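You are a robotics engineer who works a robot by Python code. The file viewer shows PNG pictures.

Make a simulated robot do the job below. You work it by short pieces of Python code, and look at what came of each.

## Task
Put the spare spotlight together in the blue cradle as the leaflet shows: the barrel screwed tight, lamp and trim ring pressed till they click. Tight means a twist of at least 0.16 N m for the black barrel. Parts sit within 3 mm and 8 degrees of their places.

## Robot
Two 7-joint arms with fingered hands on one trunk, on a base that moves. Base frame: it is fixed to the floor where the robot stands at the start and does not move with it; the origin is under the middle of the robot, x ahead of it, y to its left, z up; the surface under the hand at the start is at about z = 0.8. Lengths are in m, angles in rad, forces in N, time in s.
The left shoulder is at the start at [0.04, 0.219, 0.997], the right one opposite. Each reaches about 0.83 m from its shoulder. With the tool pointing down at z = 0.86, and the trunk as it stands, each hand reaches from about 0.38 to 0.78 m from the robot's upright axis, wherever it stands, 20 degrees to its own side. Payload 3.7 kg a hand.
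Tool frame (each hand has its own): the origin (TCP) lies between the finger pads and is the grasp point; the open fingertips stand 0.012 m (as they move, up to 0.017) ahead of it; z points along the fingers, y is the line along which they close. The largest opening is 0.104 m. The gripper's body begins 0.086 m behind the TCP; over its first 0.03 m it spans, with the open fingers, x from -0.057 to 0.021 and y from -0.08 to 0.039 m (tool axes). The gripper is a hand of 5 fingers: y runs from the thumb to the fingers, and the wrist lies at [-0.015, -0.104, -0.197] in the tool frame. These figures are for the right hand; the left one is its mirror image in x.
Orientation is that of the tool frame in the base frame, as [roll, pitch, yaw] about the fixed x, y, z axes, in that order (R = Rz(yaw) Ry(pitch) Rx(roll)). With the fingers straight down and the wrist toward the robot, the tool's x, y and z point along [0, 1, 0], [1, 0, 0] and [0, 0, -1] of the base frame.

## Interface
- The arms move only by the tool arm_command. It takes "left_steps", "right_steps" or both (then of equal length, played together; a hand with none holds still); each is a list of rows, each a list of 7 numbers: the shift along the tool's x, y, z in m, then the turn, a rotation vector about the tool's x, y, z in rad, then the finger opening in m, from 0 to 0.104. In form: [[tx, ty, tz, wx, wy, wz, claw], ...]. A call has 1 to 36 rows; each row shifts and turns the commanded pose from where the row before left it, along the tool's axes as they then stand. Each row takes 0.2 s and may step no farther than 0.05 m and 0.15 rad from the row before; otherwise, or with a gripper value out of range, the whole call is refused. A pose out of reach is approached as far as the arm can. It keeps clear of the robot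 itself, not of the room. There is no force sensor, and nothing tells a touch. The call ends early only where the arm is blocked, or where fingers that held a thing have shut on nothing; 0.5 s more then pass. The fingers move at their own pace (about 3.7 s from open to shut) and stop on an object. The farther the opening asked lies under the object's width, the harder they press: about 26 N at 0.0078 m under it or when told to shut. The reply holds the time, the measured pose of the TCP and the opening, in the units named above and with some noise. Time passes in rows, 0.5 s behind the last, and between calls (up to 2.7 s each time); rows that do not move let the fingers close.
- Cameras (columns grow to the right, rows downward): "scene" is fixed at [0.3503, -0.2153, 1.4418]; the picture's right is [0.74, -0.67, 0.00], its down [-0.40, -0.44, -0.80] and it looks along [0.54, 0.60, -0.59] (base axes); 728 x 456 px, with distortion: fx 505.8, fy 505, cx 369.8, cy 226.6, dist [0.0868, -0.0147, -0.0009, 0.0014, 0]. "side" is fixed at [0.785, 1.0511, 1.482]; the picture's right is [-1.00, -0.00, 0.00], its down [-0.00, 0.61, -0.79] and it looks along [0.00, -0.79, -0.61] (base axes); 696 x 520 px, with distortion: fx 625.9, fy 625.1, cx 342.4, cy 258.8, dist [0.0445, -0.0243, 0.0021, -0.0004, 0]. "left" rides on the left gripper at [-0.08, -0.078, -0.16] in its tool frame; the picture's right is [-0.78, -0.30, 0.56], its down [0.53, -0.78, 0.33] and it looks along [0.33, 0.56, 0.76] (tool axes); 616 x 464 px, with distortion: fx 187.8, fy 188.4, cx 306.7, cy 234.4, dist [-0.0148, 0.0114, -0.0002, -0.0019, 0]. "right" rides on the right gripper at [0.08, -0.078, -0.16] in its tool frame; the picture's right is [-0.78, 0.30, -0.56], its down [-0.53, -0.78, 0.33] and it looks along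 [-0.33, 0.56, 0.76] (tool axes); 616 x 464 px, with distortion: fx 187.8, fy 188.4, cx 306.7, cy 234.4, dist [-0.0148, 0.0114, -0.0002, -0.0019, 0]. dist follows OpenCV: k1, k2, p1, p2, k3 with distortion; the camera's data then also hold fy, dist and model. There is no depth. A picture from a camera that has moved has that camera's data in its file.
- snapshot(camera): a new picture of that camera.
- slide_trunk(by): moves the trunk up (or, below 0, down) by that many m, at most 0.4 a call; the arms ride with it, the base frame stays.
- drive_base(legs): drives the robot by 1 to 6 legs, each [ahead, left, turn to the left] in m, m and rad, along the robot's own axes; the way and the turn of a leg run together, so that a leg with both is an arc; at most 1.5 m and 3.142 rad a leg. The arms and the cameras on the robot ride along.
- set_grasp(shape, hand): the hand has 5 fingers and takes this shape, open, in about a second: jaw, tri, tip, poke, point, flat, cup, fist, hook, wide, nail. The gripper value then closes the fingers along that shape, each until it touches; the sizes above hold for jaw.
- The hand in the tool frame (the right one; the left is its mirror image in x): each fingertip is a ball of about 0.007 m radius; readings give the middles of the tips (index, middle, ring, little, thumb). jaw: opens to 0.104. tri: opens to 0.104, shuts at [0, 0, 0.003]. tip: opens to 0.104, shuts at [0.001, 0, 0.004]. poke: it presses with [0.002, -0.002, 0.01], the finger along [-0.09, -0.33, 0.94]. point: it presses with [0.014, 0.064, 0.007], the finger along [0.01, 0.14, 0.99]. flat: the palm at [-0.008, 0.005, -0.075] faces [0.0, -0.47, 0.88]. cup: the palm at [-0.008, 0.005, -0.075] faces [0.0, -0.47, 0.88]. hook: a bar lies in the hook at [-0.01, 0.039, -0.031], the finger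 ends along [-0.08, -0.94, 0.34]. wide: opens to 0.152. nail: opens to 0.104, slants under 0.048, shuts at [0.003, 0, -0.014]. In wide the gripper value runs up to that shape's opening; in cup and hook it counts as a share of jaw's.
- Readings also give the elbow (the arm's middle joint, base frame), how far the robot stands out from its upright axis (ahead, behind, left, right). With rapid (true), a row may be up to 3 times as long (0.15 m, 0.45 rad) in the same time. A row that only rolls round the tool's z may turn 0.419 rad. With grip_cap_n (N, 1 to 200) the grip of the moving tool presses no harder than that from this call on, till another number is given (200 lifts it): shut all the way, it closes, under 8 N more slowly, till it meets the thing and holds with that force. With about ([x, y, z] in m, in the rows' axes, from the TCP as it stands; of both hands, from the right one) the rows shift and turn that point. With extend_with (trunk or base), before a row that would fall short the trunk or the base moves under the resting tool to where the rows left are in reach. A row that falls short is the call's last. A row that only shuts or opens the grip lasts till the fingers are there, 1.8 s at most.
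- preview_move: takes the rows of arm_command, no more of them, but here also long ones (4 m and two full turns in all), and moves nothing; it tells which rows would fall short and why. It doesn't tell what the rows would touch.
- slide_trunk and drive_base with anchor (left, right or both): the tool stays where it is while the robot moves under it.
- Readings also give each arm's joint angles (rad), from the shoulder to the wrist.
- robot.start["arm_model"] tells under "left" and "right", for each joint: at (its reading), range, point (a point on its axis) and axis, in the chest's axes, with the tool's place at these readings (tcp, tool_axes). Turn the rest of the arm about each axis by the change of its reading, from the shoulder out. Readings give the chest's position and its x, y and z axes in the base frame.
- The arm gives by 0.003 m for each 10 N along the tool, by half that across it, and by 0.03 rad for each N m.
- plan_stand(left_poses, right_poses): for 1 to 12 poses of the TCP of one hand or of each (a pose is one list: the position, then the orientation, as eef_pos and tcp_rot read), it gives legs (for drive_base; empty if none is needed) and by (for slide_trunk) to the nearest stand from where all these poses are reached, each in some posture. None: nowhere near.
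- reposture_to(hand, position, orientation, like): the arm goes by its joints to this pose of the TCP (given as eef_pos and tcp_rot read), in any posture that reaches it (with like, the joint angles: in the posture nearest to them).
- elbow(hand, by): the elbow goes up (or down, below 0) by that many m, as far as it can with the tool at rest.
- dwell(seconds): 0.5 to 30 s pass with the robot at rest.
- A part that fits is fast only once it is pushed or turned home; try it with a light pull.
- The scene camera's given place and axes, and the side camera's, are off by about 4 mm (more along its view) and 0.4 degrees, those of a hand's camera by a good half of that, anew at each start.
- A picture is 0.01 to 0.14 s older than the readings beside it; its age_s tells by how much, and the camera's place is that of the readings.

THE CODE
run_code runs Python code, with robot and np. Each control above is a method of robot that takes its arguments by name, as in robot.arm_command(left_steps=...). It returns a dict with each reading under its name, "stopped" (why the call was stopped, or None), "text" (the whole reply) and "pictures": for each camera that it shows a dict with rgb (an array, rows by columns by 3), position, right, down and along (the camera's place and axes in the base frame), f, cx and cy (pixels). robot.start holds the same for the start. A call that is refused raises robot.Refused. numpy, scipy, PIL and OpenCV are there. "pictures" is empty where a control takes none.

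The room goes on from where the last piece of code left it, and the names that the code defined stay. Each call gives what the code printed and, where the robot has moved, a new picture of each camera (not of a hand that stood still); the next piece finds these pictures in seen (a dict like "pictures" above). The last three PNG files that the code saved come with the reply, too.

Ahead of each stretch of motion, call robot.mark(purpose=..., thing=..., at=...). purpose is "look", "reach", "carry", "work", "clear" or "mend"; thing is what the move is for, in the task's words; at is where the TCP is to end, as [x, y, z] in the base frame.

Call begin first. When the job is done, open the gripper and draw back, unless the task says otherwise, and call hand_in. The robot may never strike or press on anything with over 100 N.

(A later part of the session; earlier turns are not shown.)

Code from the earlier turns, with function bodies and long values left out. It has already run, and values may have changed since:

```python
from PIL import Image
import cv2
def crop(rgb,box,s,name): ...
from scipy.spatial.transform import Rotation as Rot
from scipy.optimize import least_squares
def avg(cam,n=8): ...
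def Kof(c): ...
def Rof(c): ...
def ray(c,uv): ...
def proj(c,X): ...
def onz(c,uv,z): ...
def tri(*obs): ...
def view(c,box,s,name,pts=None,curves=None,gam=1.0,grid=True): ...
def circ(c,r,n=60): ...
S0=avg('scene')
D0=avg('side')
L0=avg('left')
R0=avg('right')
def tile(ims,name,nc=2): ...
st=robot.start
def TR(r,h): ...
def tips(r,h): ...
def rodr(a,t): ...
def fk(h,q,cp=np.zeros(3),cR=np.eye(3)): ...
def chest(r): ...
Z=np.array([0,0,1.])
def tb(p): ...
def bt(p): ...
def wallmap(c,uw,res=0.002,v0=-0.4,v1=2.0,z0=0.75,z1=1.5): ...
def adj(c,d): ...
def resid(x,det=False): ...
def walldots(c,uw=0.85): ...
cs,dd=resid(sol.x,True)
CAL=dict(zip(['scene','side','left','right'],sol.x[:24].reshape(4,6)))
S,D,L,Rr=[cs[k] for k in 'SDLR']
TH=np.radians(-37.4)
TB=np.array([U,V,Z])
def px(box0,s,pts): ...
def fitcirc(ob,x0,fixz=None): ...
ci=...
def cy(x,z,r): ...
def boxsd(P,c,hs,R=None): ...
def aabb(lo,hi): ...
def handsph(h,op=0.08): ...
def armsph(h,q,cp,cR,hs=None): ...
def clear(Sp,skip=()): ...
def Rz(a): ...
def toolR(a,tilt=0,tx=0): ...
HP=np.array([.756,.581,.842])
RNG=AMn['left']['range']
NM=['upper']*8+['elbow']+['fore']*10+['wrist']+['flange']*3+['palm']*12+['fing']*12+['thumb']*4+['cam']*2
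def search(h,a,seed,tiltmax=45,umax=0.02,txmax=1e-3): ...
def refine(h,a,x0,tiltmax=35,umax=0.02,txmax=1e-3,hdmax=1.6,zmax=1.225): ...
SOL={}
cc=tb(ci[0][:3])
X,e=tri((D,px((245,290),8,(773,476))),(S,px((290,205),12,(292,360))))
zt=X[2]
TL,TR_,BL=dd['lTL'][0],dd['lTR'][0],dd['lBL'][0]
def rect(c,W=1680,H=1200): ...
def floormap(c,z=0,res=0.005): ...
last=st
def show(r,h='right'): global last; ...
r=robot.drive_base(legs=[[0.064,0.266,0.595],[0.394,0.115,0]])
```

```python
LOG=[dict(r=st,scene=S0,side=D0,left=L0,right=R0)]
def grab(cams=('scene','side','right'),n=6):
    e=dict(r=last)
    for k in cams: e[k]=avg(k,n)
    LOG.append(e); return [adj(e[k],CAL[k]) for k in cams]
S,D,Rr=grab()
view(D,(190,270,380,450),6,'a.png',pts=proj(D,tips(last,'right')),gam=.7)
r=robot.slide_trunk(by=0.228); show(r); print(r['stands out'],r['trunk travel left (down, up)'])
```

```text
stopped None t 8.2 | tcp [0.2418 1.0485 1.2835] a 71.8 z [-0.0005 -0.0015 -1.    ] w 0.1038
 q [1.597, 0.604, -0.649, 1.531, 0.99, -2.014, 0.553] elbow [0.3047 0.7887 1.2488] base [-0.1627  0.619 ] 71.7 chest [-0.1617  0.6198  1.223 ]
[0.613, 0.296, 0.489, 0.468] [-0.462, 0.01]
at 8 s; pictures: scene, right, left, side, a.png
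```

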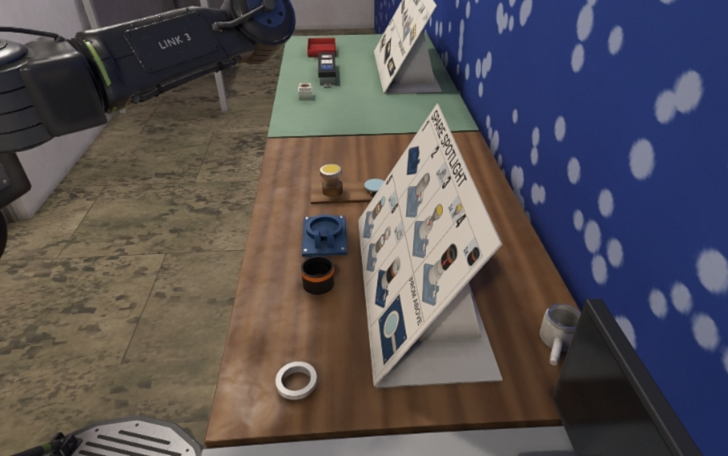

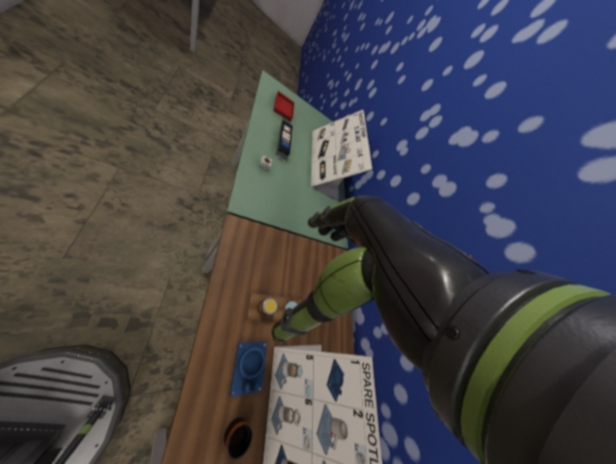

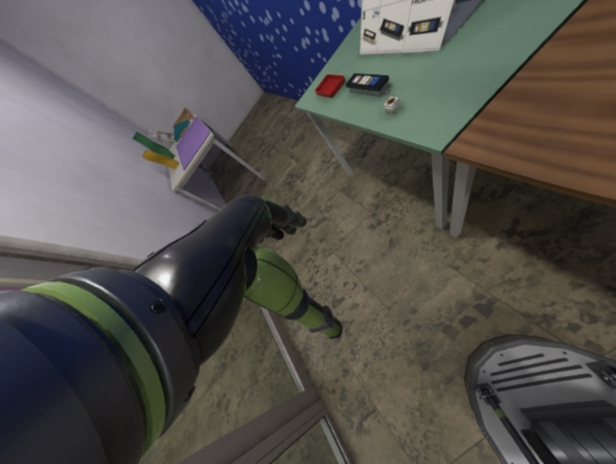

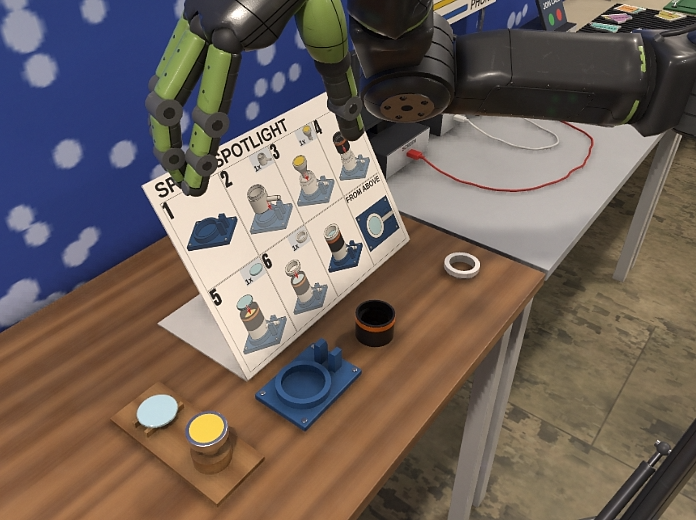

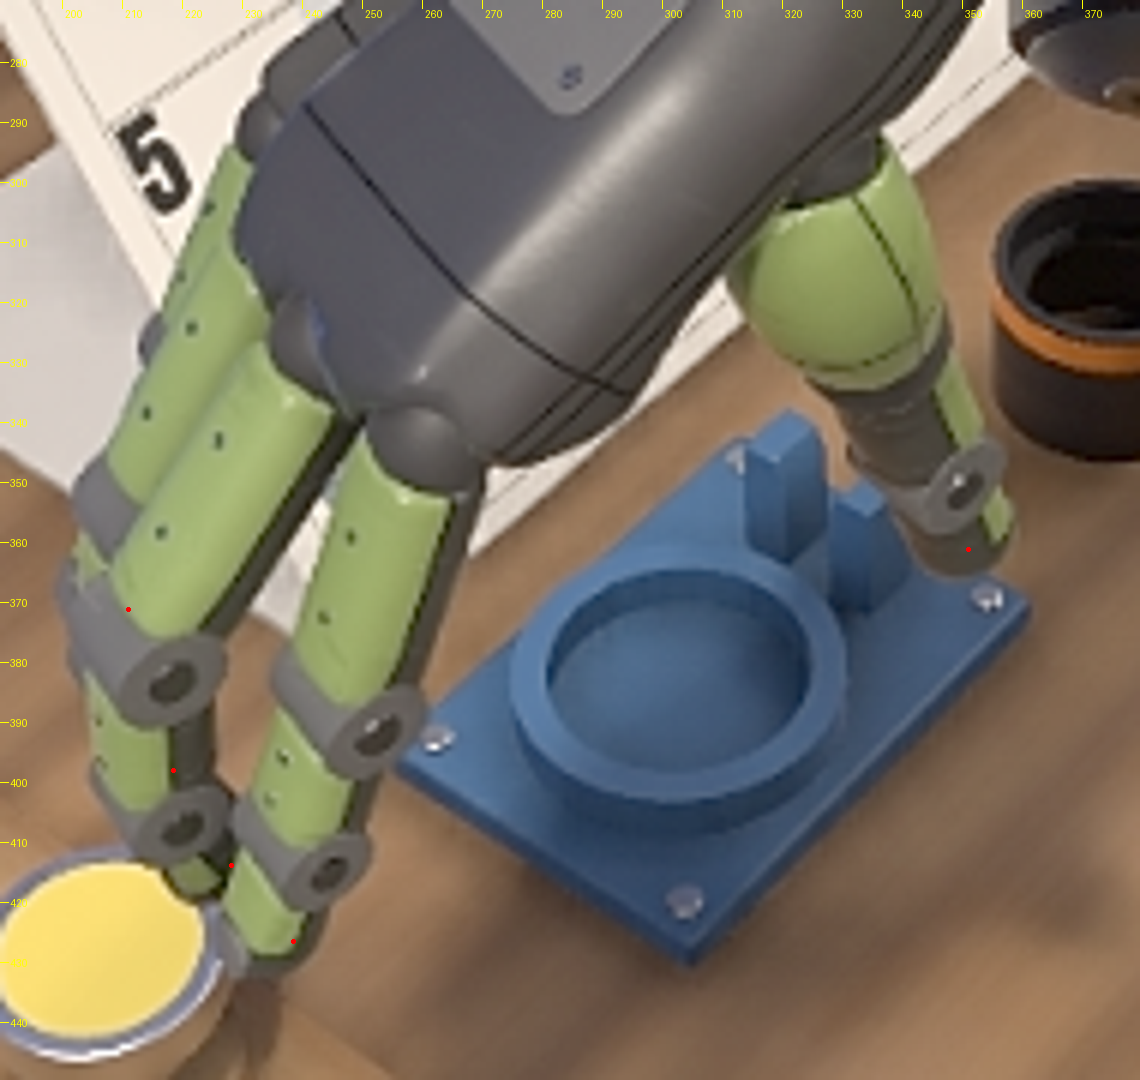

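```python
S,D,Rr=grab()
r1=LOG[1]['r'];cp,cR=chest(r1)
for cam,uv in((S,(37,365)),(S,(68,345)),(S,(84,312)),(D,(647,407)),(D,(677,452))):
    d=cR.T@ray(cam,uv);o=cR.T@(cam['position']-cp)
    print(uv,[(o+d*(x-o[0])/d[0]).round(3) for x in(-.08,0,.08)])
def ik(h,q,p,R,cp,cR,n=30,w=None):
    q=np.array(q,float)
    for i in range(n):
        pp,RR,pts,axs,_=fk(h,q,cp,cR); e=np.r_[p-pp,Rot.from_matrix(R@RR.T).as_rotvec()*.3]
        if np.linalg.norm(e)<1e-5: break
        J=np.r_[np.cross(axs,pp-pts).T,axs.T*.3]
        for k in range(3):
            dq=J.T@np.linalg.solve(J@J.T+1e-5*np.eye(6),e); bad=((q+dq<RNG[:,0])|(q+dq>RNG[:,1]))&(np.abs(J).sum(0)>0)&((q<RNG[:,0]+1e-3)|(q>RNG[:,1]-1e-3))
            if not bad.any(): break
            J[:,bad]=0
        dq*=min(1,.3/np.abs(dq).max()); q=np.clip(q+dq,RNG[:,0],RNG[:,1])
    return q,np.linalg.norm(e)
def rep(q,cp,cR,h='right',lim=.07,hs=None):
    p,R,Sp,pts=armsph(h,q,cp,cR,hs);c=clear(Sp)
    return {k:(NM[b.argmin()],round(float(b.min()),3)) for k,b in c.items() if b.min()<lim},pts[3].round(3)
for um in (.02,.04):
  for a in (92,98):
    r=refine('right',a,SOL['right',90,90][1],umax=um,txmax=6); print(um,a,round(r[0],4),r[1].round(3),r[2])
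cpA=np.array([.035,.74,1.223]);cRA=Rz(np.radians(71.7)); RG=toolR(96,-12)
q,e=ik('right',SOL['right',90,90][1][6:],HP,RG,cpA,cRA)
for z in np.arange(0,.33,.04):
    q,e=ik('right',q,HP+[0,0,z],RG,cpA,cRA); print(round(HP[2]+z,3),q.round(2),round(e,4),rep(q,cpA,cRA))
qtop=q
cpN,cRN=chest(last);cpN=tb(cpN);cRN=TB@cRN
for t in np.linspace(0,1,11):
    qq=np.array(last['right_joint angles'])*(1-t)+qtop*t; print(fk('right',qq,cpN,cRN)[0],rep(qq,cpN,cRN,lim=.15))
```

```text
(37, 365) [array([-0.08 , -0.249, -0.049]), array([ 0.   , -0.118, -0.185]), array([ 0.08 ,  0.012, -0.321])]
(68, 345) [array([-0.08 , -0.309,  0.002]), array([ 0.   , -0.195, -0.12 ]), array([ 0.08 , -0.082, -0.242])]
(84, 312) [array([-0.08 , -0.351,  0.063]), array([ 0.   , -0.249, -0.042]), array([ 0.08 , -0.147, -0.147])]
(647, 407) [array([-0.08 , -0.194, -0.338]), array([ 0.   , -0.167, -0.254]), array([ 0.08 , -0.139, -0.169])]
(677, 452) [array([-0.08 , -0.127, -0.379]), array([ 0.   , -0.106, -0.291]), array([ 0.08 , -0.086, -0.202])]
0.02 92 0.0057 [ 0.02   0.733  1.276  1.225 -0.202  0.105 -0.162  1.684 -1.683  0.939  1.019  1.071  0.499] ({'wall': ('palm', 0.023), 'leaf': ('fore', 0.039), 'wedge': ('cam', 0.061), 'mon': ('wrist', 0.047), 'table': ('fing', 0.047)}, 0.04, array([0.54, 0.61, 1.24]))
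0.02 98 0.005 [ 0.02   0.733  1.195  1.225 -0.238  0.105 -0.848  1.74  -0.99   0.945  1.021  1.085  0.412] ({'wall': ('wrist', 0.039), 'leaf': ('fore', 0.039), 'mon': ('wrist', 0.045), 'table': ('fing', 0.047)}, 0.04, array([0.54, 0.6 , 1.24]))
0.04 92 0.0046 [ 0.04   0.752  1.264  1.225 -0.202  0.105 -0.229  1.706 -1.687  1.02   1.101  1.096  0.403] ({'wall': ('palm', 0.023), 'leaf': ('fore', 0.046), 'wedge': ('cam', 0.061), 'mon': ('wrist', 0.047), 'table': ('fing', 0.047)}, 0.04, array([0.56, 0.63, 1.25]))
0.04 98 0.0037 [ 0.04   0.752  1.213  1.225 -0.249  0.105 -0.552  1.733 -1.334  1.034  1.082  1.098  0.299] ({'wall': ('palm', 0.029), 'leaf': ('fore', 0.045), 'mon': ('wrist', 0.044), 'table': ('fing', 0.046)}, 0.04, array([0.56, 0.62, 1.25]))
0.842 [-0.05  1.64 -1.83  0.87  1.06  1.24  0.41] 0.0 ({'wall': ('palm', 0.025), 'leaf': ('fore', 0.039), 'mon': ('wrist', 0.033), 'table': ('fing', 0.026)}, array([0.555, 0.603, 1.226]))
0.882 [-0.05  1.75 -1.82  0.97  1.02  1.25  0.42] 0.0 ({'wall': ('palm', 0.025), 'leaf': ('cam', 0.031), 'mon': ('wrist', 0.033), 'table': ('fing', 0.066)}, array([0.554, 0.605, 1.262]))
0.922 [-0.06  1.86 -1.81  1.04  1.    1.28  0.44] 0.0 ({'wall': ('palm', 0.025), 'leaf': ('cam', 0.02), 'mon': ('wrist', 0.044)}, array([0.549, 0.609, 1.295]))
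0.962 [-0.07  1.95 -1.81  1.09  0.98  1.32  0.47] 0.0 ({'wall': ('palm', 0.025), 'leaf': ('cam', 0.037), 'mon': ('cam', 0.058)}, array([0.542, 0.614, 1.323]))
1.002 [-0.08  2.03 -1.82  1.11  0.96  1.37  0.51] 0.0 ({'wall': ('palm', 0.025), 'leaf': ('cam', 0.069)}, array([0.534, 0.62 , 1.348]))
1.042 [-0.09  2.11 -1.83  1.11  0.95  1.42  0.55] 0.0 ({'wall': ('palm', 0.025)}, array([0.526, 0.625, 1.369]))
1.082 [-0.09  2.17 -1.84  1.1   0.94  1.49  0.6 ] 0.0 ({'wall': ('palm', 0.025)}, array([0.517, 0.63 , 1.386]))
1.122 [-0.09  2.22 -1.86  1.06  0.93  1.56  0.66] 0.0 ({'wall': ('palm', 0.025)}, array([0.508, 0.633, 1.401]))
1.162 [-0.08  2.26 -1.88  0.99  0.92  1.64  0.73] 0.0 ({'wall': ('palm', 0.025)}, array([0.501, 0.635, 1.412]))
[0.2391 1.0459 1.2844] ({}, array([0.304, 0.788, 1.246]))
[0.3108 1.088  1.1933] ({}, array([0.333, 0.746, 1.204]))
[0.3912 1.0913 1.0938] ({}, array([0.353, 0.695, 1.174]))
[0.4717 1.0528 0.9989] ({'leaf': ('palm', 0.107)}, array([0.365, 0.639, 1.16 ]))
[0.5437 0.9766 0.9229] ({'leaf': ('palm', -0.013), 'wedge': ('palm', 0.076), 'table': ('thumb', 0.099)}, array([0.37 , 0.584, 1.163]))
[0.6    0.8734 0.8777] ({'leaf': ('flange', -0.035), 'wedge': ('thumb', -0.023), 'table': ('thumb', 0.051)}, array([0.369, 0.534, 1.182]))
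[0.6358 0.7582 0.87  ] ({'wall': ('fing', 0.125), 'leaf': ('flange', -0.038), 'wedge': ('thumb', -0.037), 'table': ('thumb', 0.043)}, array([0.363, 0.496, 1.217]))
[0.6487 0.6471 0.9007] ({'wall': ('fing', 0.118), 'leaf': ('flange', -0.036), 'wedge': ('thumb', -0.021), 'mon': ('wrist', 0.091), 'table': ('thumb', 0.074)}, array([0.352, 0.473, 1.262]))
[0.639  0.554  0.9653] ({'wall': ('fing', 0.133), 'leaf': ('flange', -0.019), 'wedge': ('fing', 0.017), 'mon': ('flange', 0.054), 'table': ('thumb', 0.142)}, array([0.339, 0.468, 1.314]))
[0.6083 0.4897 1.0557] ({'leaf': ('fing', -0.008), 'wedge': ('fing', 0.106), 'mon': ('thumb', 0.05)}, array([0.323, 0.483, 1.365]))
[0.5593 0.461  1.1618] ({'leaf': ('fing', 0.088), 'mon': ('thumb', 0.117)}, array([0.304, 0.515, 1.412]))
at 8 s; pictures: none, as the robot has not moved
```

```python
q0=np.array(last['right_joint angles'])
qtop,e=ik('right',qtop,HP+[0,0,.30],RG,cpA,cRA)
def segstat(qa,qb,cp,cR,n=9):
    o=[armsph('right',qa*(1-t)+qb*t,cp,cR) for t in np.linspace(0,1,n)]
    P=np.array([x[0] for x in o]); d=P[-1]-P[0]; t=np.clip((P-P[0])@d/(d@d),0,1)
    return np.linalg.norm(P-P[0]-t[:,None]*d,axis=1).max(),min(P[0,2],P[-1,2])-P[:,2].min(),min(min(b.min() for b in clear(x[2]).values()) for x in o[1:-1]),np.linalg.norm(np.diff(P,axis=0),axis=1).sum()
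def fv(qv):
    a=segstat(q0,qv,cpN,cRN);b=segstat(qv,qtop,cpN,cRN)
    return np.r_[(qv-q0)*.1,(qv-qtop)*.1,[max(0,x[0]-.13)*10 for x in(a,b)],[max(0,x[1]-.015)*20 for x in(a,b)],[max(0,.075-x[2])*20 for x in(a,b)],(a[3]+b[3])*.6]
s=least_squares(fv,(q0+qtop)/2+[.3,.5,0,0,0,0,0],bounds=(RNG[:,0]+.1,RNG[:,1]-.1),max_nfev=60); qv=s.x
print(qv,qtop,segstat(q0,qv,cpN,cRN),segstat(qv,qtop,cpN,cRN))
for qa,qb in((q0,qv),(qv,qtop)):
    for t in np.linspace(0,1,6):
        qq=qa*(1-t)+qb*t;o=fk('right',qq,cpN,cRN); print(o[0],o[1][:,2],rep(qq,cpN,cRN,lim=.15))
```

```text
[ 1.3324  2.0753 -1.2474  1.463   1.4856 -0.4885  0.2884] [-0.0843  2.2445 -1.874   1.0295  0.9277  1.6012  0.6938] (np.float64(0.11596155078893608), np.float64(0.011344787134429435), np.float64(0.0817719677233544), np.float64(0.6570572118395466)) (np.float64(0.0970759994528801), np.float64(0.020941956937094552), np.float64(0.04623610270551023), np.float64(0.32623415309818726))
[0.2391 1.0459 1.2844] [-0.0005 -0.0002 -1.    ] ({}, array([0.304, 0.788, 1.246]))
[0.3432 1.0379 1.2492] [-0.007   0.093  -0.9956] ({}, array([0.351, 0.71 , 1.232]))
[0.4485 0.9958 1.2154] [ 0.0188  0.1871 -0.9822] ({}, array([0.374, 0.622, 1.225]))
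[0.5473 0.9177 1.1899] [ 0.0928  0.2754 -0.9569] ({'leaf': ('fing', 0.121)}, array([0.371, 0.531, 1.228]))
[0.6301 0.8035 1.1798] [ 0.229   0.3366 -0.9134] ({'wall': ('fing', 0.122), 'leaf': ('thumb', 0.08)}, array([0.342, 0.445, 1.241]))
[0.6844 0.6566 1.1919] [ 0.4251  0.3368 -0.8402] ({'wall': ('fing', 0.078), 'leaf': ('thumb', 0.099)}, array([0.29 , 0.373, 1.262]))
[0.6844 0.6566 1.1919] [ 0.4251  0.3368 -0.8402] ({'wall': ('fing', 0.078), 'leaf': ('thumb', 0.099)}, array([0.29 , 0.373, 1.262]))
[0.724  0.6086 1.1563] [ 0.5902  0.2085 -0.7799] ({'wall': ('fing', 0.049), 'leaf': ('thumb', 0.097)}, array([0.287, 0.381, 1.3  ]))
[0.7286 0.5658 1.1377] [ 0.6811  0.1537 -0.7159] ({'wall': ('fing', 0.05), 'leaf': ('thumb', 0.093), 'mon': ('thumb', 0.122)}, array([0.288, 0.399, 1.336]))
[0.6993 0.5322 1.1258] [ 0.6621  0.1673 -0.7306] ({'wall': ('fing', 0.085), 'leaf': ('thumb', 0.076), 'mon': ('thumb', 0.08)}, array([0.293, 0.429, 1.369]))
[0.6398 0.4983 1.1211] [ 0.5046  0.1539 -0.8496] ({'wall': ('fing', 0.144), 'leaf': ('fing', 0.058), 'mon': ('thumb', 0.05)}, array([0.299, 0.468, 1.393]))
[0.5593 0.461  1.1418] [ 0.2058  0.0189 -0.9784] ({'leaf': ('fing', 0.069), 'mon': ('thumb', 0.104)}, array([0.308, 0.515, 1.407]))
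at 8 s; pictures: none, as the robot has not moved
```

```python
qtop,e=ik('right',qtop,HP+[0,0,.345],RG,cpA,cRA)
def fv(qv):
    a=segstat(q0,qv,cpN,cRN);b=segstat(qv,qtop,cpN,cRN)
    return np.r_[(qv-q0)*.1,(qv-qtop)*.1,[max(0,x[0]-.13)*10 for x in(a,b)],[max(0,x[1]-.02)*20 for x in(a,b)],[max(0,.085-x[2])*40 for x in(a,b)],(a[3]+b[3])*.6]
best=None
for sd in range(4):
    s=least_squares(fv,qv+np.random.default_rng(sd).normal(0,.25,7)+[0,.1,0,.2,0,0,0],bounds=(RNG[:,0]-.2,RNG[:,1]+.2),max_nfev=40,diff_step=1e-3)
    if (s.x>RNG[:,0]+.1).all() and (s.x<RNG[:,1]-.1).all() and (best is None or s.cost<best.cost): best=s
qv=best.x
print(qv,qtop,segstat(q0,qv,cpN,cRN),segstat(qv,qtop,cpN,cRN))
for qa,qb in((q0,qv),(qv,qtop)):
    for t in np.linspace(0,1,6):
        qq=qa*(1-t)+qb*t;o=fk('right',qq,cpN,cRN); print(o[0],o[1][:,2],rep(qq,cpN,cRN,lim=.15))
```

```text
[ 1.5076  2.3399 -1.3692  1.7921  1.5231 -0.2849  0.5491] [-0.0685  2.2822 -1.8994  0.942   0.9236  1.6918  0.7763] (np.float64(0.112105302240954), np.float64(0.002245144825040457), np.float64(0.12266023038612558), np.float64(0.6026712543715153)) (np.float64(0.09914845903929526), np.float64(0.014401159349641812), np.float64(0.08492876260323218), np.float64(0.29120909202843515))
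[0.2391 1.0459 1.2844] [-0.0005 -0.0002 -1.    ] ({}, array([0.304, 0.788, 1.246]))
[0.3452 1.0302 1.269 ] [ 0.0218  0.1679 -0.9856] ({}, array([0.357, 0.695, 1.239]))
[0.4425 0.9794 1.2512] [ 0.0602  0.3121 -0.9482] ({}, array([0.376, 0.589, 1.234]))
[0.5228 0.8961 1.235 ] [ 0.1201  0.4456 -0.8872] ({}, array([0.358, 0.482, 1.233]))
[0.5792 0.784  1.2255] [ 0.2256  0.5656 -0.7933] ({'leaf': ('thumb', 0.13)}, array([0.305, 0.387, 1.236]))
[0.6044 0.6474 1.2269] [ 0.4002  0.6403 -0.6557] ({'leaf': ('thumb', 0.119)}, array([0.223, 0.316, 1.241]))
[0.6044 0.6474 1.2269] [ 0.4002  0.6403 -0.6557] ({'leaf': ('thumb', 0.119)}, array([0.223, 0.316, 1.241]))
[0.6588 0.598  1.1972] [ 0.5606  0.4959 -0.6632] ({'wall': ('fing', 0.112), 'leaf': ('thumb', 0.087)}, array([0.231, 0.332, 1.301]))
[0.6779 0.5518 1.1827] [ 0.6441  0.3836 -0.6619] ({'wall': ('fing', 0.1), 'leaf': ('thumb', 0.086), 'mon': ('thumb', 0.132)}, array([0.244, 0.363, 1.352]))
[0.664  0.5184 1.1756] [ 0.6237  0.3217 -0.7125] ({'wall': ('fing', 0.117), 'leaf': ('thumb', 0.085), 'mon': ('thumb', 0.096)}, array([0.261, 0.407, 1.39 ]))
[0.6217 0.4903 1.1724] [ 0.479   0.2329 -0.8464] ({'leaf': ('thumb', 0.094), 'mon': ('thumb', 0.089)}, array([0.28 , 0.459, 1.412]))
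[0.5594 0.4611 1.1868] [ 0.2058  0.0189 -0.9784] ({'leaf': ('fing', 0.112), 'mon': ('thumb', 0.135)}, array([0.3  , 0.515, 1.416]))
at 8 s; pictures: none, as the robot has not moved
```

```python
def repo(q,h='right'):
    p,R=fk(h,q,*chest(last))[:2]
    r=robot.reposture_to(hand=h,position=p.tolist(),orientation=Rot.from_matrix(R).as_euler('xyz').tolist(),like=np.array(q).tolist()); show(r,h); return r
r=repo(qv)
if np.abs(np.array(r['right_joint angles'])-qv).max()<0.3 and r['stopped'] is None:
    r=repo(qtop)
print(r['text'][:300])
```

```text
stopped None t 12.2 | tcp [0.6062 0.6491 1.2249] a 13.5 z [ 0.4024  0.6414 -0.6532] w 0.1038
 q [1.491, 2.339, -1.377, 1.796, 1.494, -0.262, 0.586] elbow [0.2263 0.3146 1.2455] base [-0.1627  0.619 ] 71.7 chest [-0.1602  0.6163  1.2259]
stopped None t 16.0 | tcp [0.5611 0.4582 1.187 ] a 96.0 z [ 0.1996  0.0203 -0.9797] w 0.1038
 q [-0.009, 2.288, -1.868, 0.927, 0.85, 1.67, 0.812] elbow [0.296  0.506  1.4184] base [-0.1627  0.619 ] 71.7 chest [-0.1608  0.6168  1.2234]
time_s: 16.0
left_eef_pos: [0.5299, 1.0448, 1.2322]
left_tcp_rot: [-3.139, -0.002, 2.17]
left_gripper_width: 0.1036
left_shape: jaw
left_fingertips: [[-0.005, 0.0579, 0.003], [0.0111, 0.0582, 0.0042], [0.0278, 0.0603, -0.0005], [0.0437, 0.0564, -0.0188], [-0.0005, -0.0592, 0.0018]]
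left_joint angles
at 16 s; pictures: scene, right, side
```

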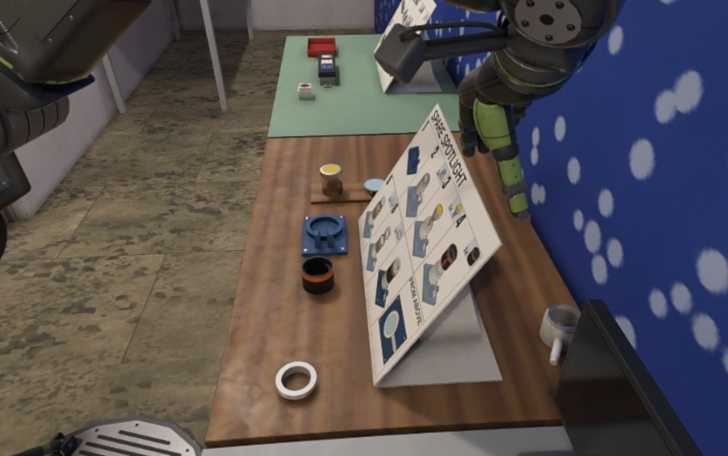

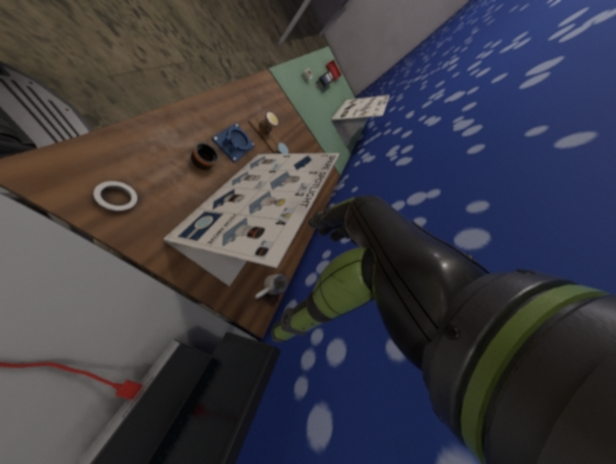

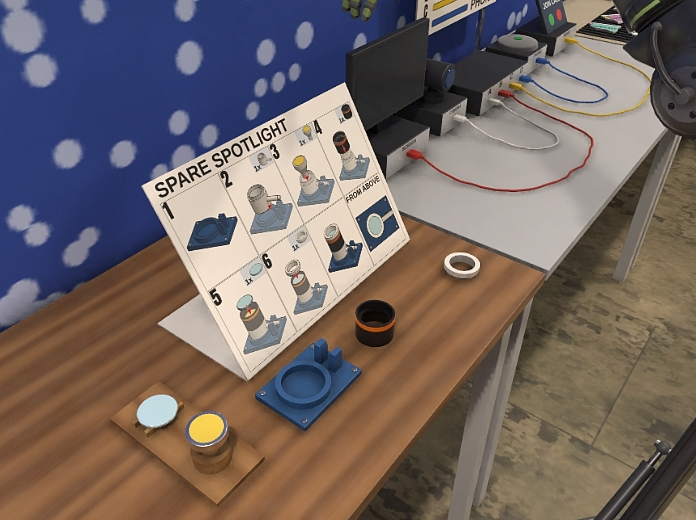

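```python
S,D,Rr=grab()
def base():
    b=last['robot x, y, heading']; return np.r_[tb([b[0],b[1],0])[:2],b[2]-TH]
def legto(u,v,hd=None,frm=None):
    b=base() if frm is None else frm; th=0 if hd is None else np.radians(hd)-b[2]
    d=(Rz(-b[2])@np.array([u-b[0],v-b[1],0]))
    if abs(th)>1e-6: d=Rz(-th/2)@d*(th/2)/np.sin(th/2)
    return [float(d[0]),float(d[1]),float(th)]
lg=legto(.031,.742);print(lg)
r=robot.drive_base(legs=[lg]);show(r)
def now(h='right',**k):
    cp,cR=chest(last); return rep(last[h+'_joint angles'],tb(cp),TB@cR,h,**k)
print(now())
```

```text
[0.17753936292148167, -0.14538407861815755, 0.0]
stopped None t 18.3 | tcp [0.7575 0.5775 1.1861] a 95.9 z [ 0.2025  0.0212 -0.9791] w 0.1038
 q [-0.007, 2.288, -1.869, 0.925, 0.85, 1.67, 0.812] elbow [0.4918 0.6216 1.4187] base [0.0347 0.739 ] 71.7 chest [0.0362 0.7389 1.2235]
({'wall': ('palm', 0.023)}, array([0.494, 0.622, 1.417]))
at 18 s; pictures: scene, right, left, side
```

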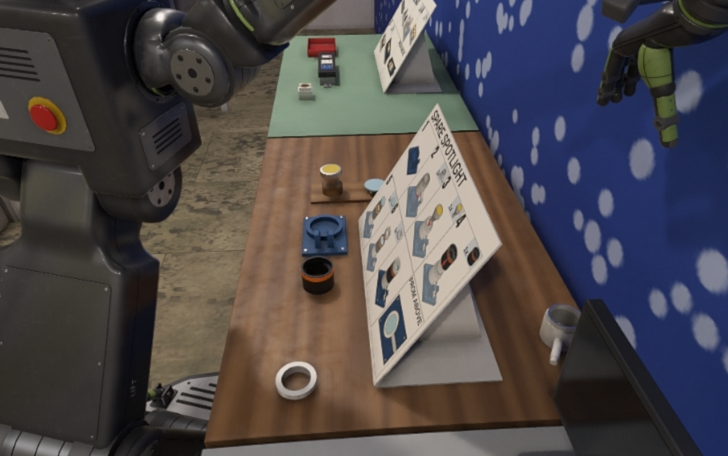

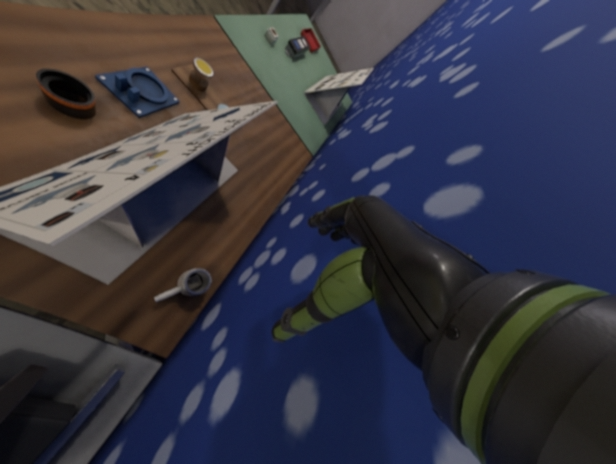

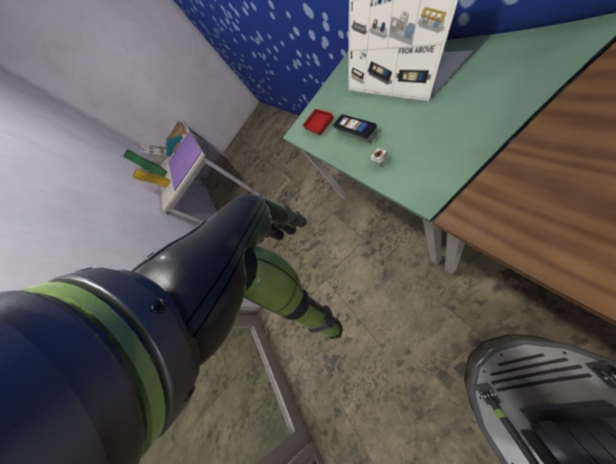

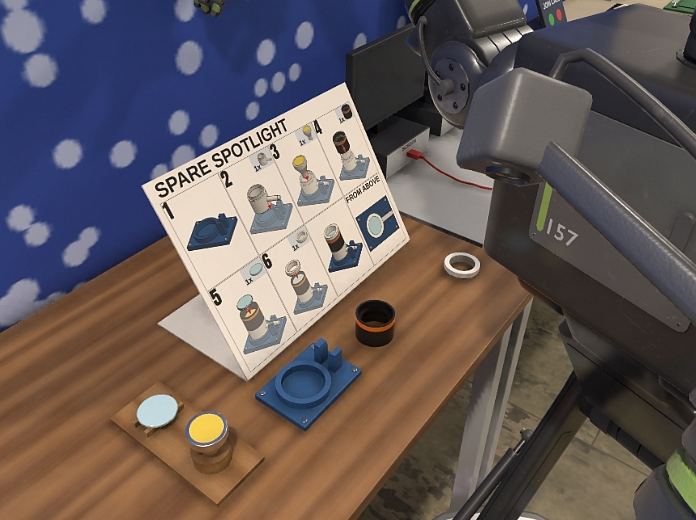

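```python
S,D,Rr=grab()
known=[dd[k][0] for k in dd if k not in('monBL',)]
known=[X for X in known if (X-Rr['position'])@Rr['along']>0.05]
view(Rr,(0,30,400,464),3,'a.png',pts=proj(Rr,known),gam=.7)
hc=bt(HP);cur=[cy(hc,.852,.026),cy(hc,0.803,0.029),cy(hc,.842,0.029)]
view(Rr,(145,255,225,315),14,'b.png',gam=.6,curves=cur)
view(S,(570,0,728,160),6,'c.png',gam=.6,pts=proj(S,tips(last,'right')))
```

```text
at 18 s; pictures: a.png, b.png, c.png
```

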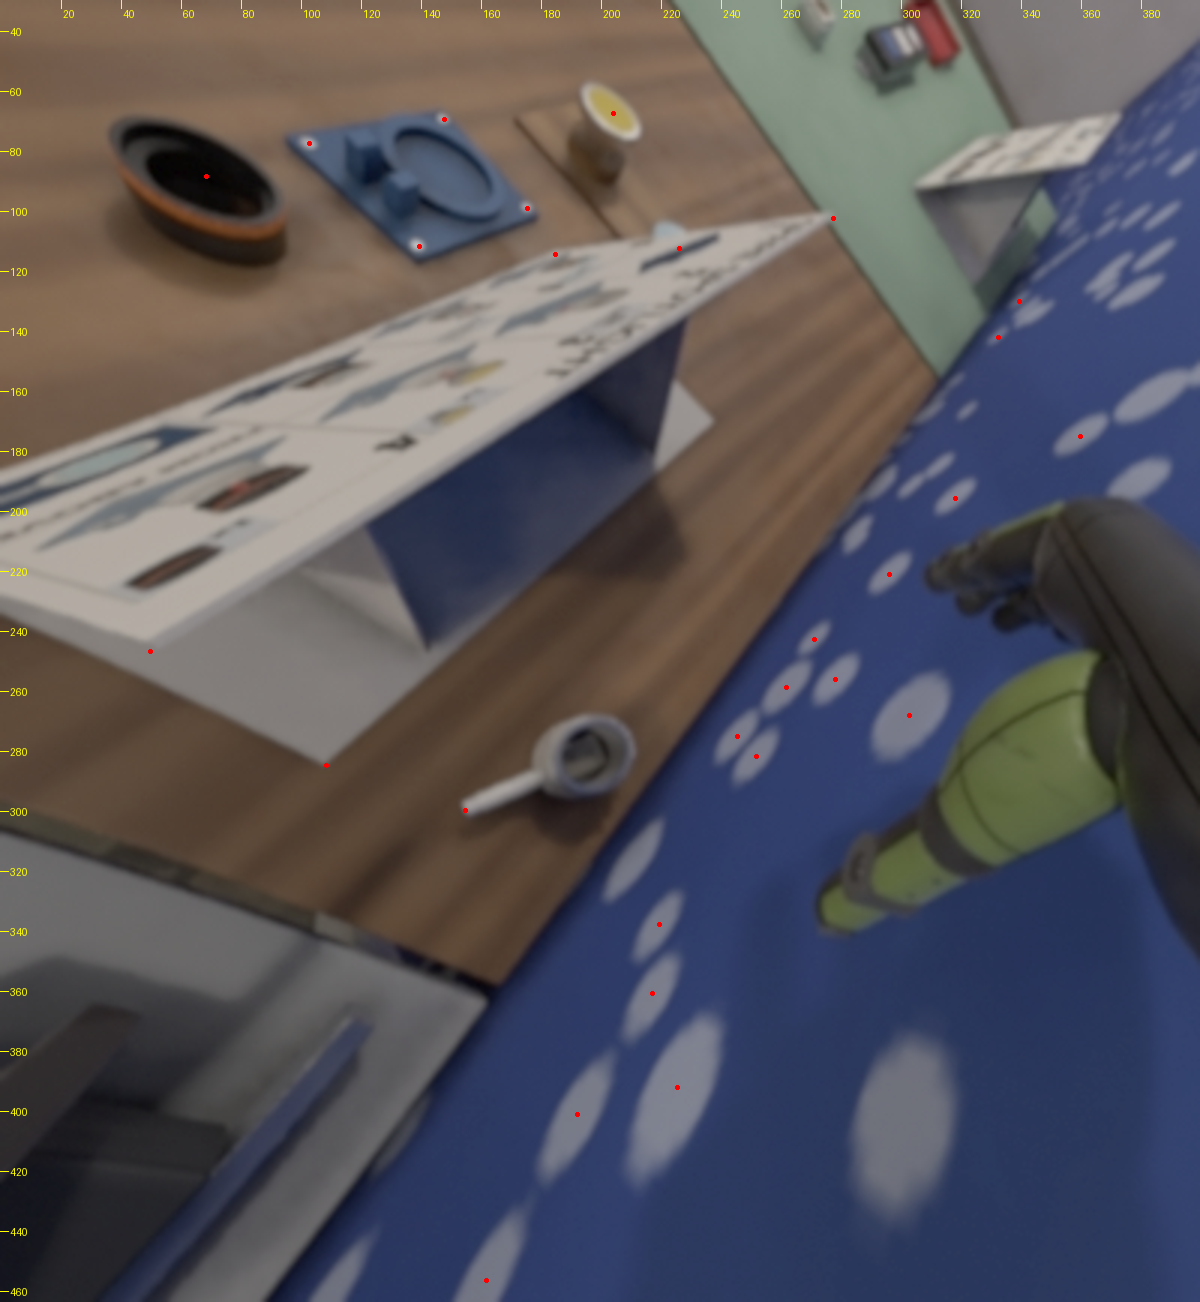

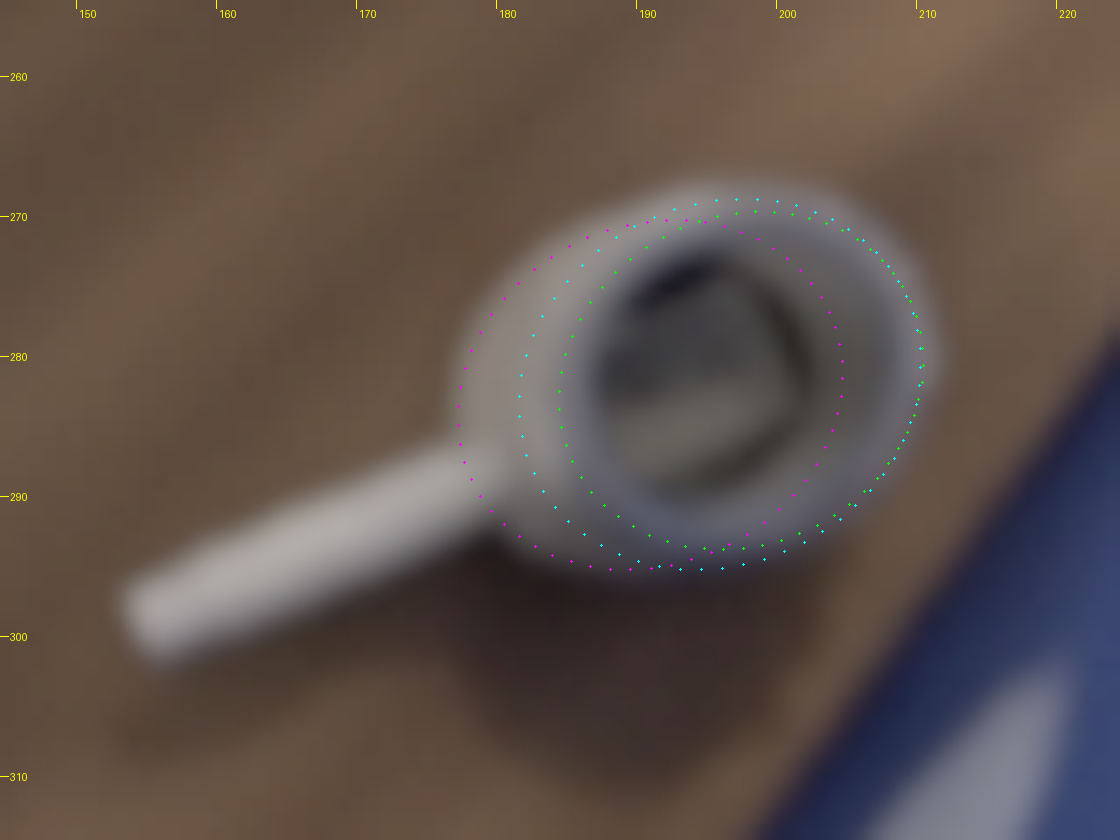

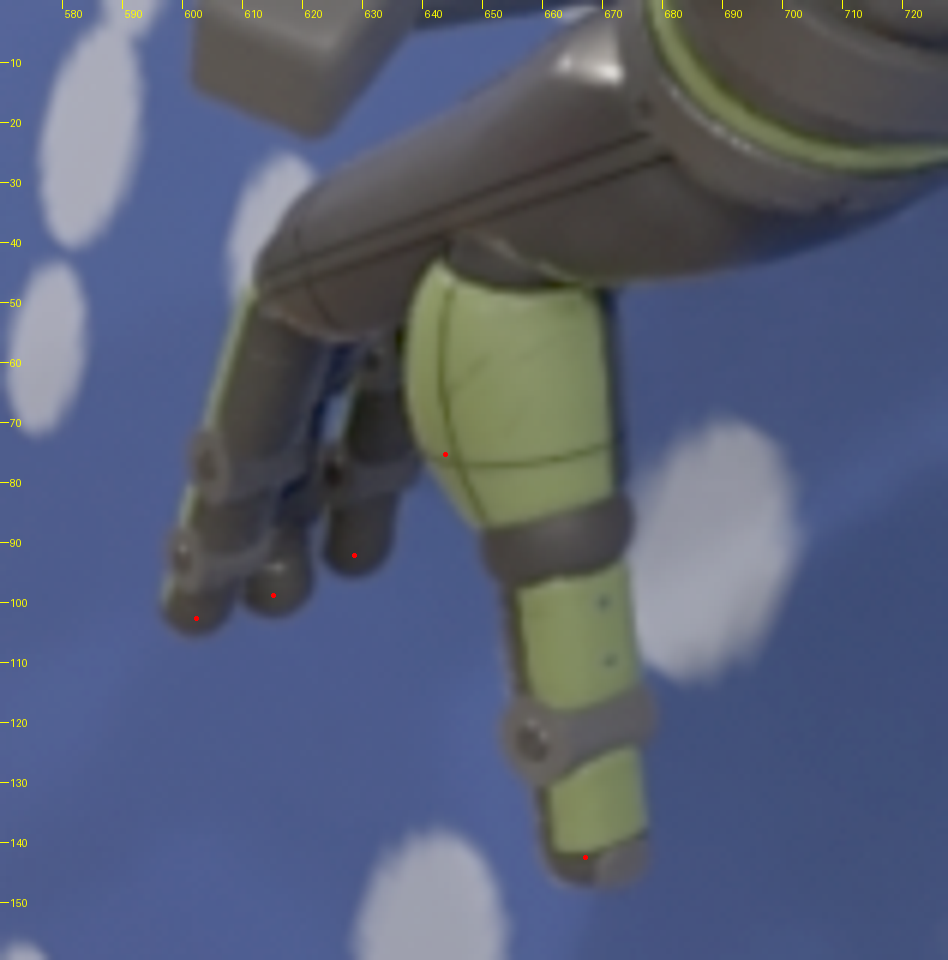

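```python
def meas(h='right'):
    p,R=TR(last,h); return tb(p),TB@R
CMD={}
def sync(): CMD['p'],CMD['R']=meas()
sync();CMD['w']=0.104
def mkrows(poses):
    p,R=CMD['p'],CMD['R'];rows=[]
    for p2,R2,w in poses:
        rows.append([*(R.T@(p2-p)),*Rot.from_matrix(R.T@R2).as_rotvec(),w]);p,R=p2,R2
    return [[float(x) for x in r] for r in rows]
def seg(a,p=None,R=None,w=None,step=.03,rs=.12,n=None,ease=False):
    p0,R0,w0=a; p=p0 if p is None else np.array(p,float);R=R0 if R is None else R;w=w0 if w is None else w
    rv=Rot.from_matrix(R0.T@R).as_rotvec(); k=1.5 if ease else 1
    if n is None: n=int(max(1,np.ceil(k*np.linalg.norm(p-p0)/step),np.ceil(k*np.linalg.norm(rv)/rs)))
    ts=np.arange(1,n+1)/n
    if ease: ts=ts*ts*(3-2*ts)
    return [(p0+(p-p0)*t,R0@Rot.from_rotvec(rv*t).as_matrix(),w) for t in ts]
def cur_(): return (CMD['p'],CMD['R'],CMD['w'])
def play(poses,**k):
    r=robot.arm_command(right_steps=mkrows(poses),**k); CMD['p'],CMD['R'],CMD['w']=poses[-1]; show(r)
    p,R=meas(); print(' meas-cmd mm',((p-CMD['p'])*1000).round(1),'deg',np.degrees(Rot.from_matrix(R@CMD['R'].T).as_rotvec()).round(2),now())
    extra=[l for l in r['text'].split('\n') if not l.startswith(('left_','right_','time','trunk','robot x','stands','chest'))]
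    if extra: print(extra)
    return r
def prev(poses): print(robot.preview_move(right_steps=mkrows(poses))['text'].split('\nright fingertips')[0])
HP=np.array([.756,.583,.842])
prev(seg(cur_(),HP,RG,.082))
r=play(seg(cur_(),[.756,.583,1.05],RG,.082,step=.03))
```

```text
every row is in reach
stopped None t 19.9 | tcp [0.7534 0.5831 1.052 ] a 95.8 z [ 0.2038  0.0181 -0.9789] w 0.0833
 q [-0.014, 2.142, -1.81, 1.129, 0.867, 1.393, 0.595] elbow [0.5166 0.614  1.3804] base [0.0345 0.7389] 71.7 chest [0.0347 0.7365 1.2236]
 meas-cmd mm [-2.6  0.1  2. ] deg [-0.16  0.18 -0.23] ({'wall': ('palm', 0.027)}, array([0.517, 0.613, 1.379]))
["right joints allow a turn about the tool's z of: [2.443, -3.491]"]
at 20 s; pictures: scene, right, side
```

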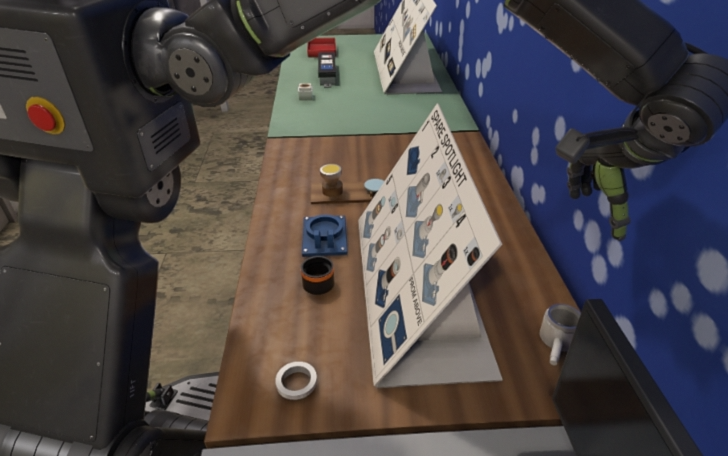

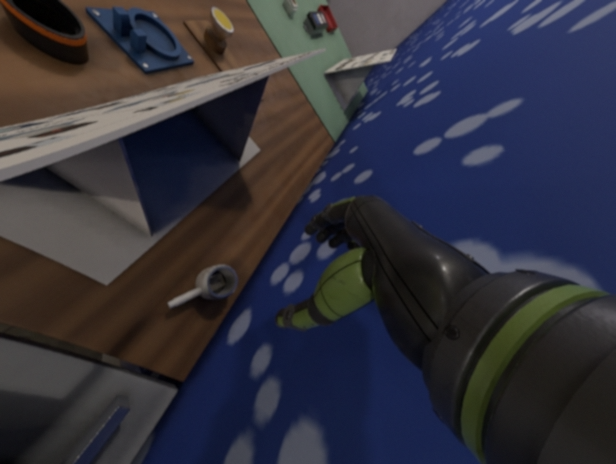

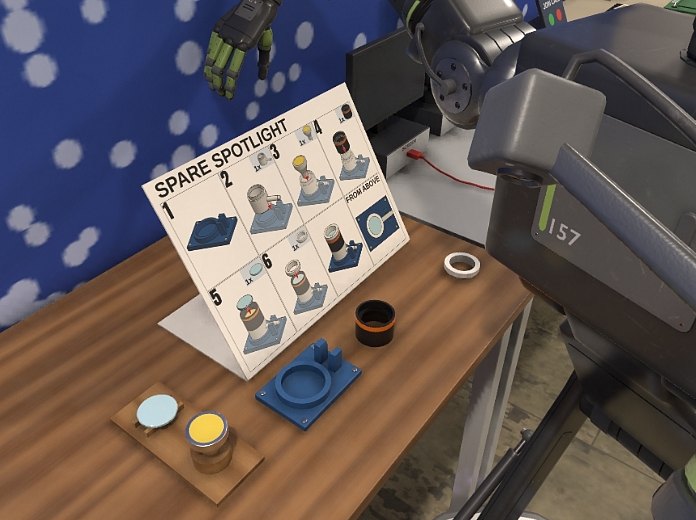

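```python
S,D,Rr=grab()
r=play(seg(cur_(),[.761,.583,.94],RG,.082,step=.028))
S,D,Rr=grab()
view(S,(470,130,728,380),4,'a.png',gam=.6)
```

```text
stopped None t 21.8 | tcp [0.7589 0.583  0.9419] a 95.9 z [ 0.2083  0.0219 -0.9778] w 0.0833
 q [0.051, 1.915, -1.831, 1.063, 0.902, 1.251, 0.492] elbow [0.5408 0.6025 1.3125] base [0.0345 0.739 ] 71.7 chest [0.0352 0.7364 1.2236]
 meas-cmd mm [-2.1  0.   1.9] deg [ 0.04 -0.09 -0.14] ({'wall': ('palm', 0.022), 'leaf': ('cam', 0.028), 'mon': ('cam', 0.049)}, array([0.542, 0.597, 1.312]))
["right joints allow a turn about the tool's z of: [1.92, -3.316]"]
at 22 s; pictures: scene, right, side, a.png
```

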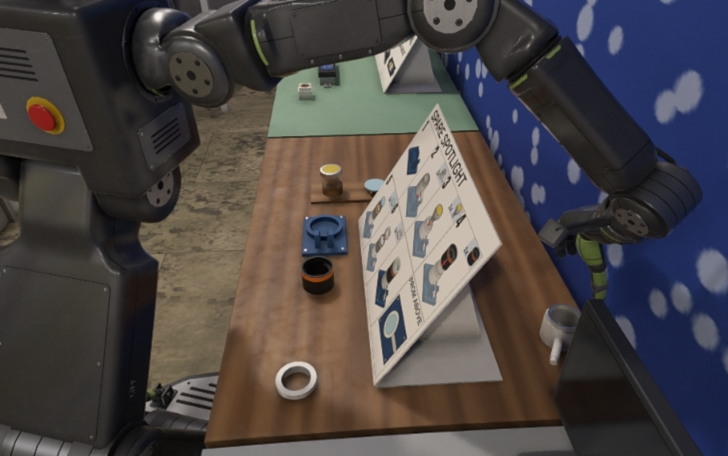

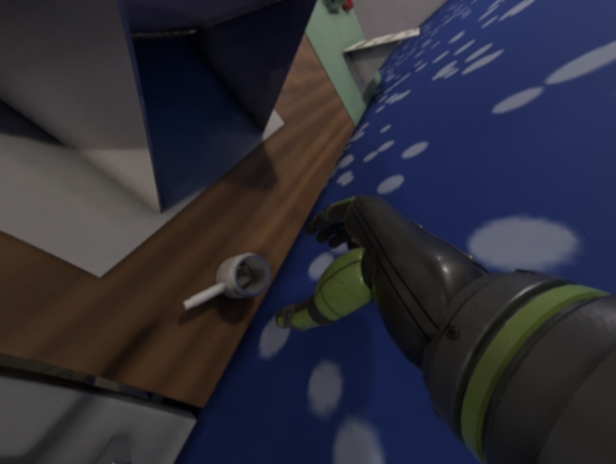

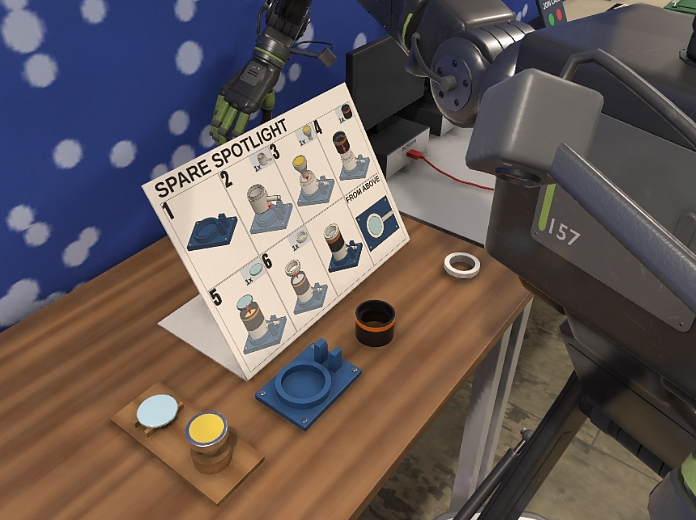

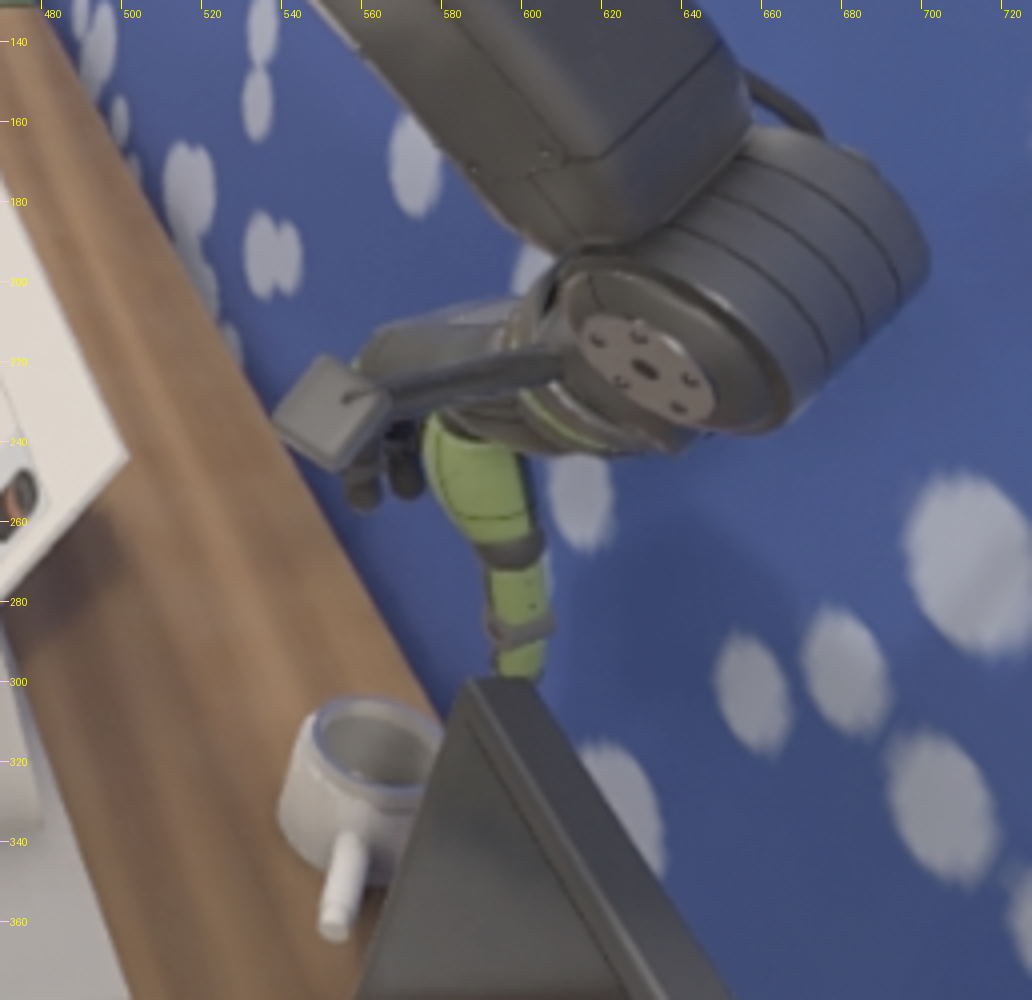

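```python
R2=adj(LOG[-2]['right'],CAL['right'])
def hmodel(c,ang,zb=.803,R=np.eye(3)):
    d=np.array([np.cos(ang),np.sin(ang),0]);n=np.array([-d[1],d[0],0]);t=np.linspace(.03,.078,12)[:,None]
    a=np.linspace(0,6.28,16)[:,None]
    cs_=[circ([0,0,.05],.0255),circ([0,0,0],.029),circ([0,0,.04],.029),np.r_[d*t+[0,0,.022],d*.078+[0,0,.022]+.006*(np.cos(a)*n+np.sin(a)*Z)]]
    return [bt(x@R.T+[c[0],c[1],zb]) for x in cs_]
cur=hmodel(HP,np.radians(-119))
view(Rr,(175,240,280,320),12,'a.png',gam=.6,curves=cur)
view(R2,(160,252,245,317),14,'b.png',gam=.6,curves=cur)
view(S,(525,290,605,370),12,'c.png',curves=cur,gam=.7)
```

```text
at 22 s; pictures: a.png, b.png, c.png
```

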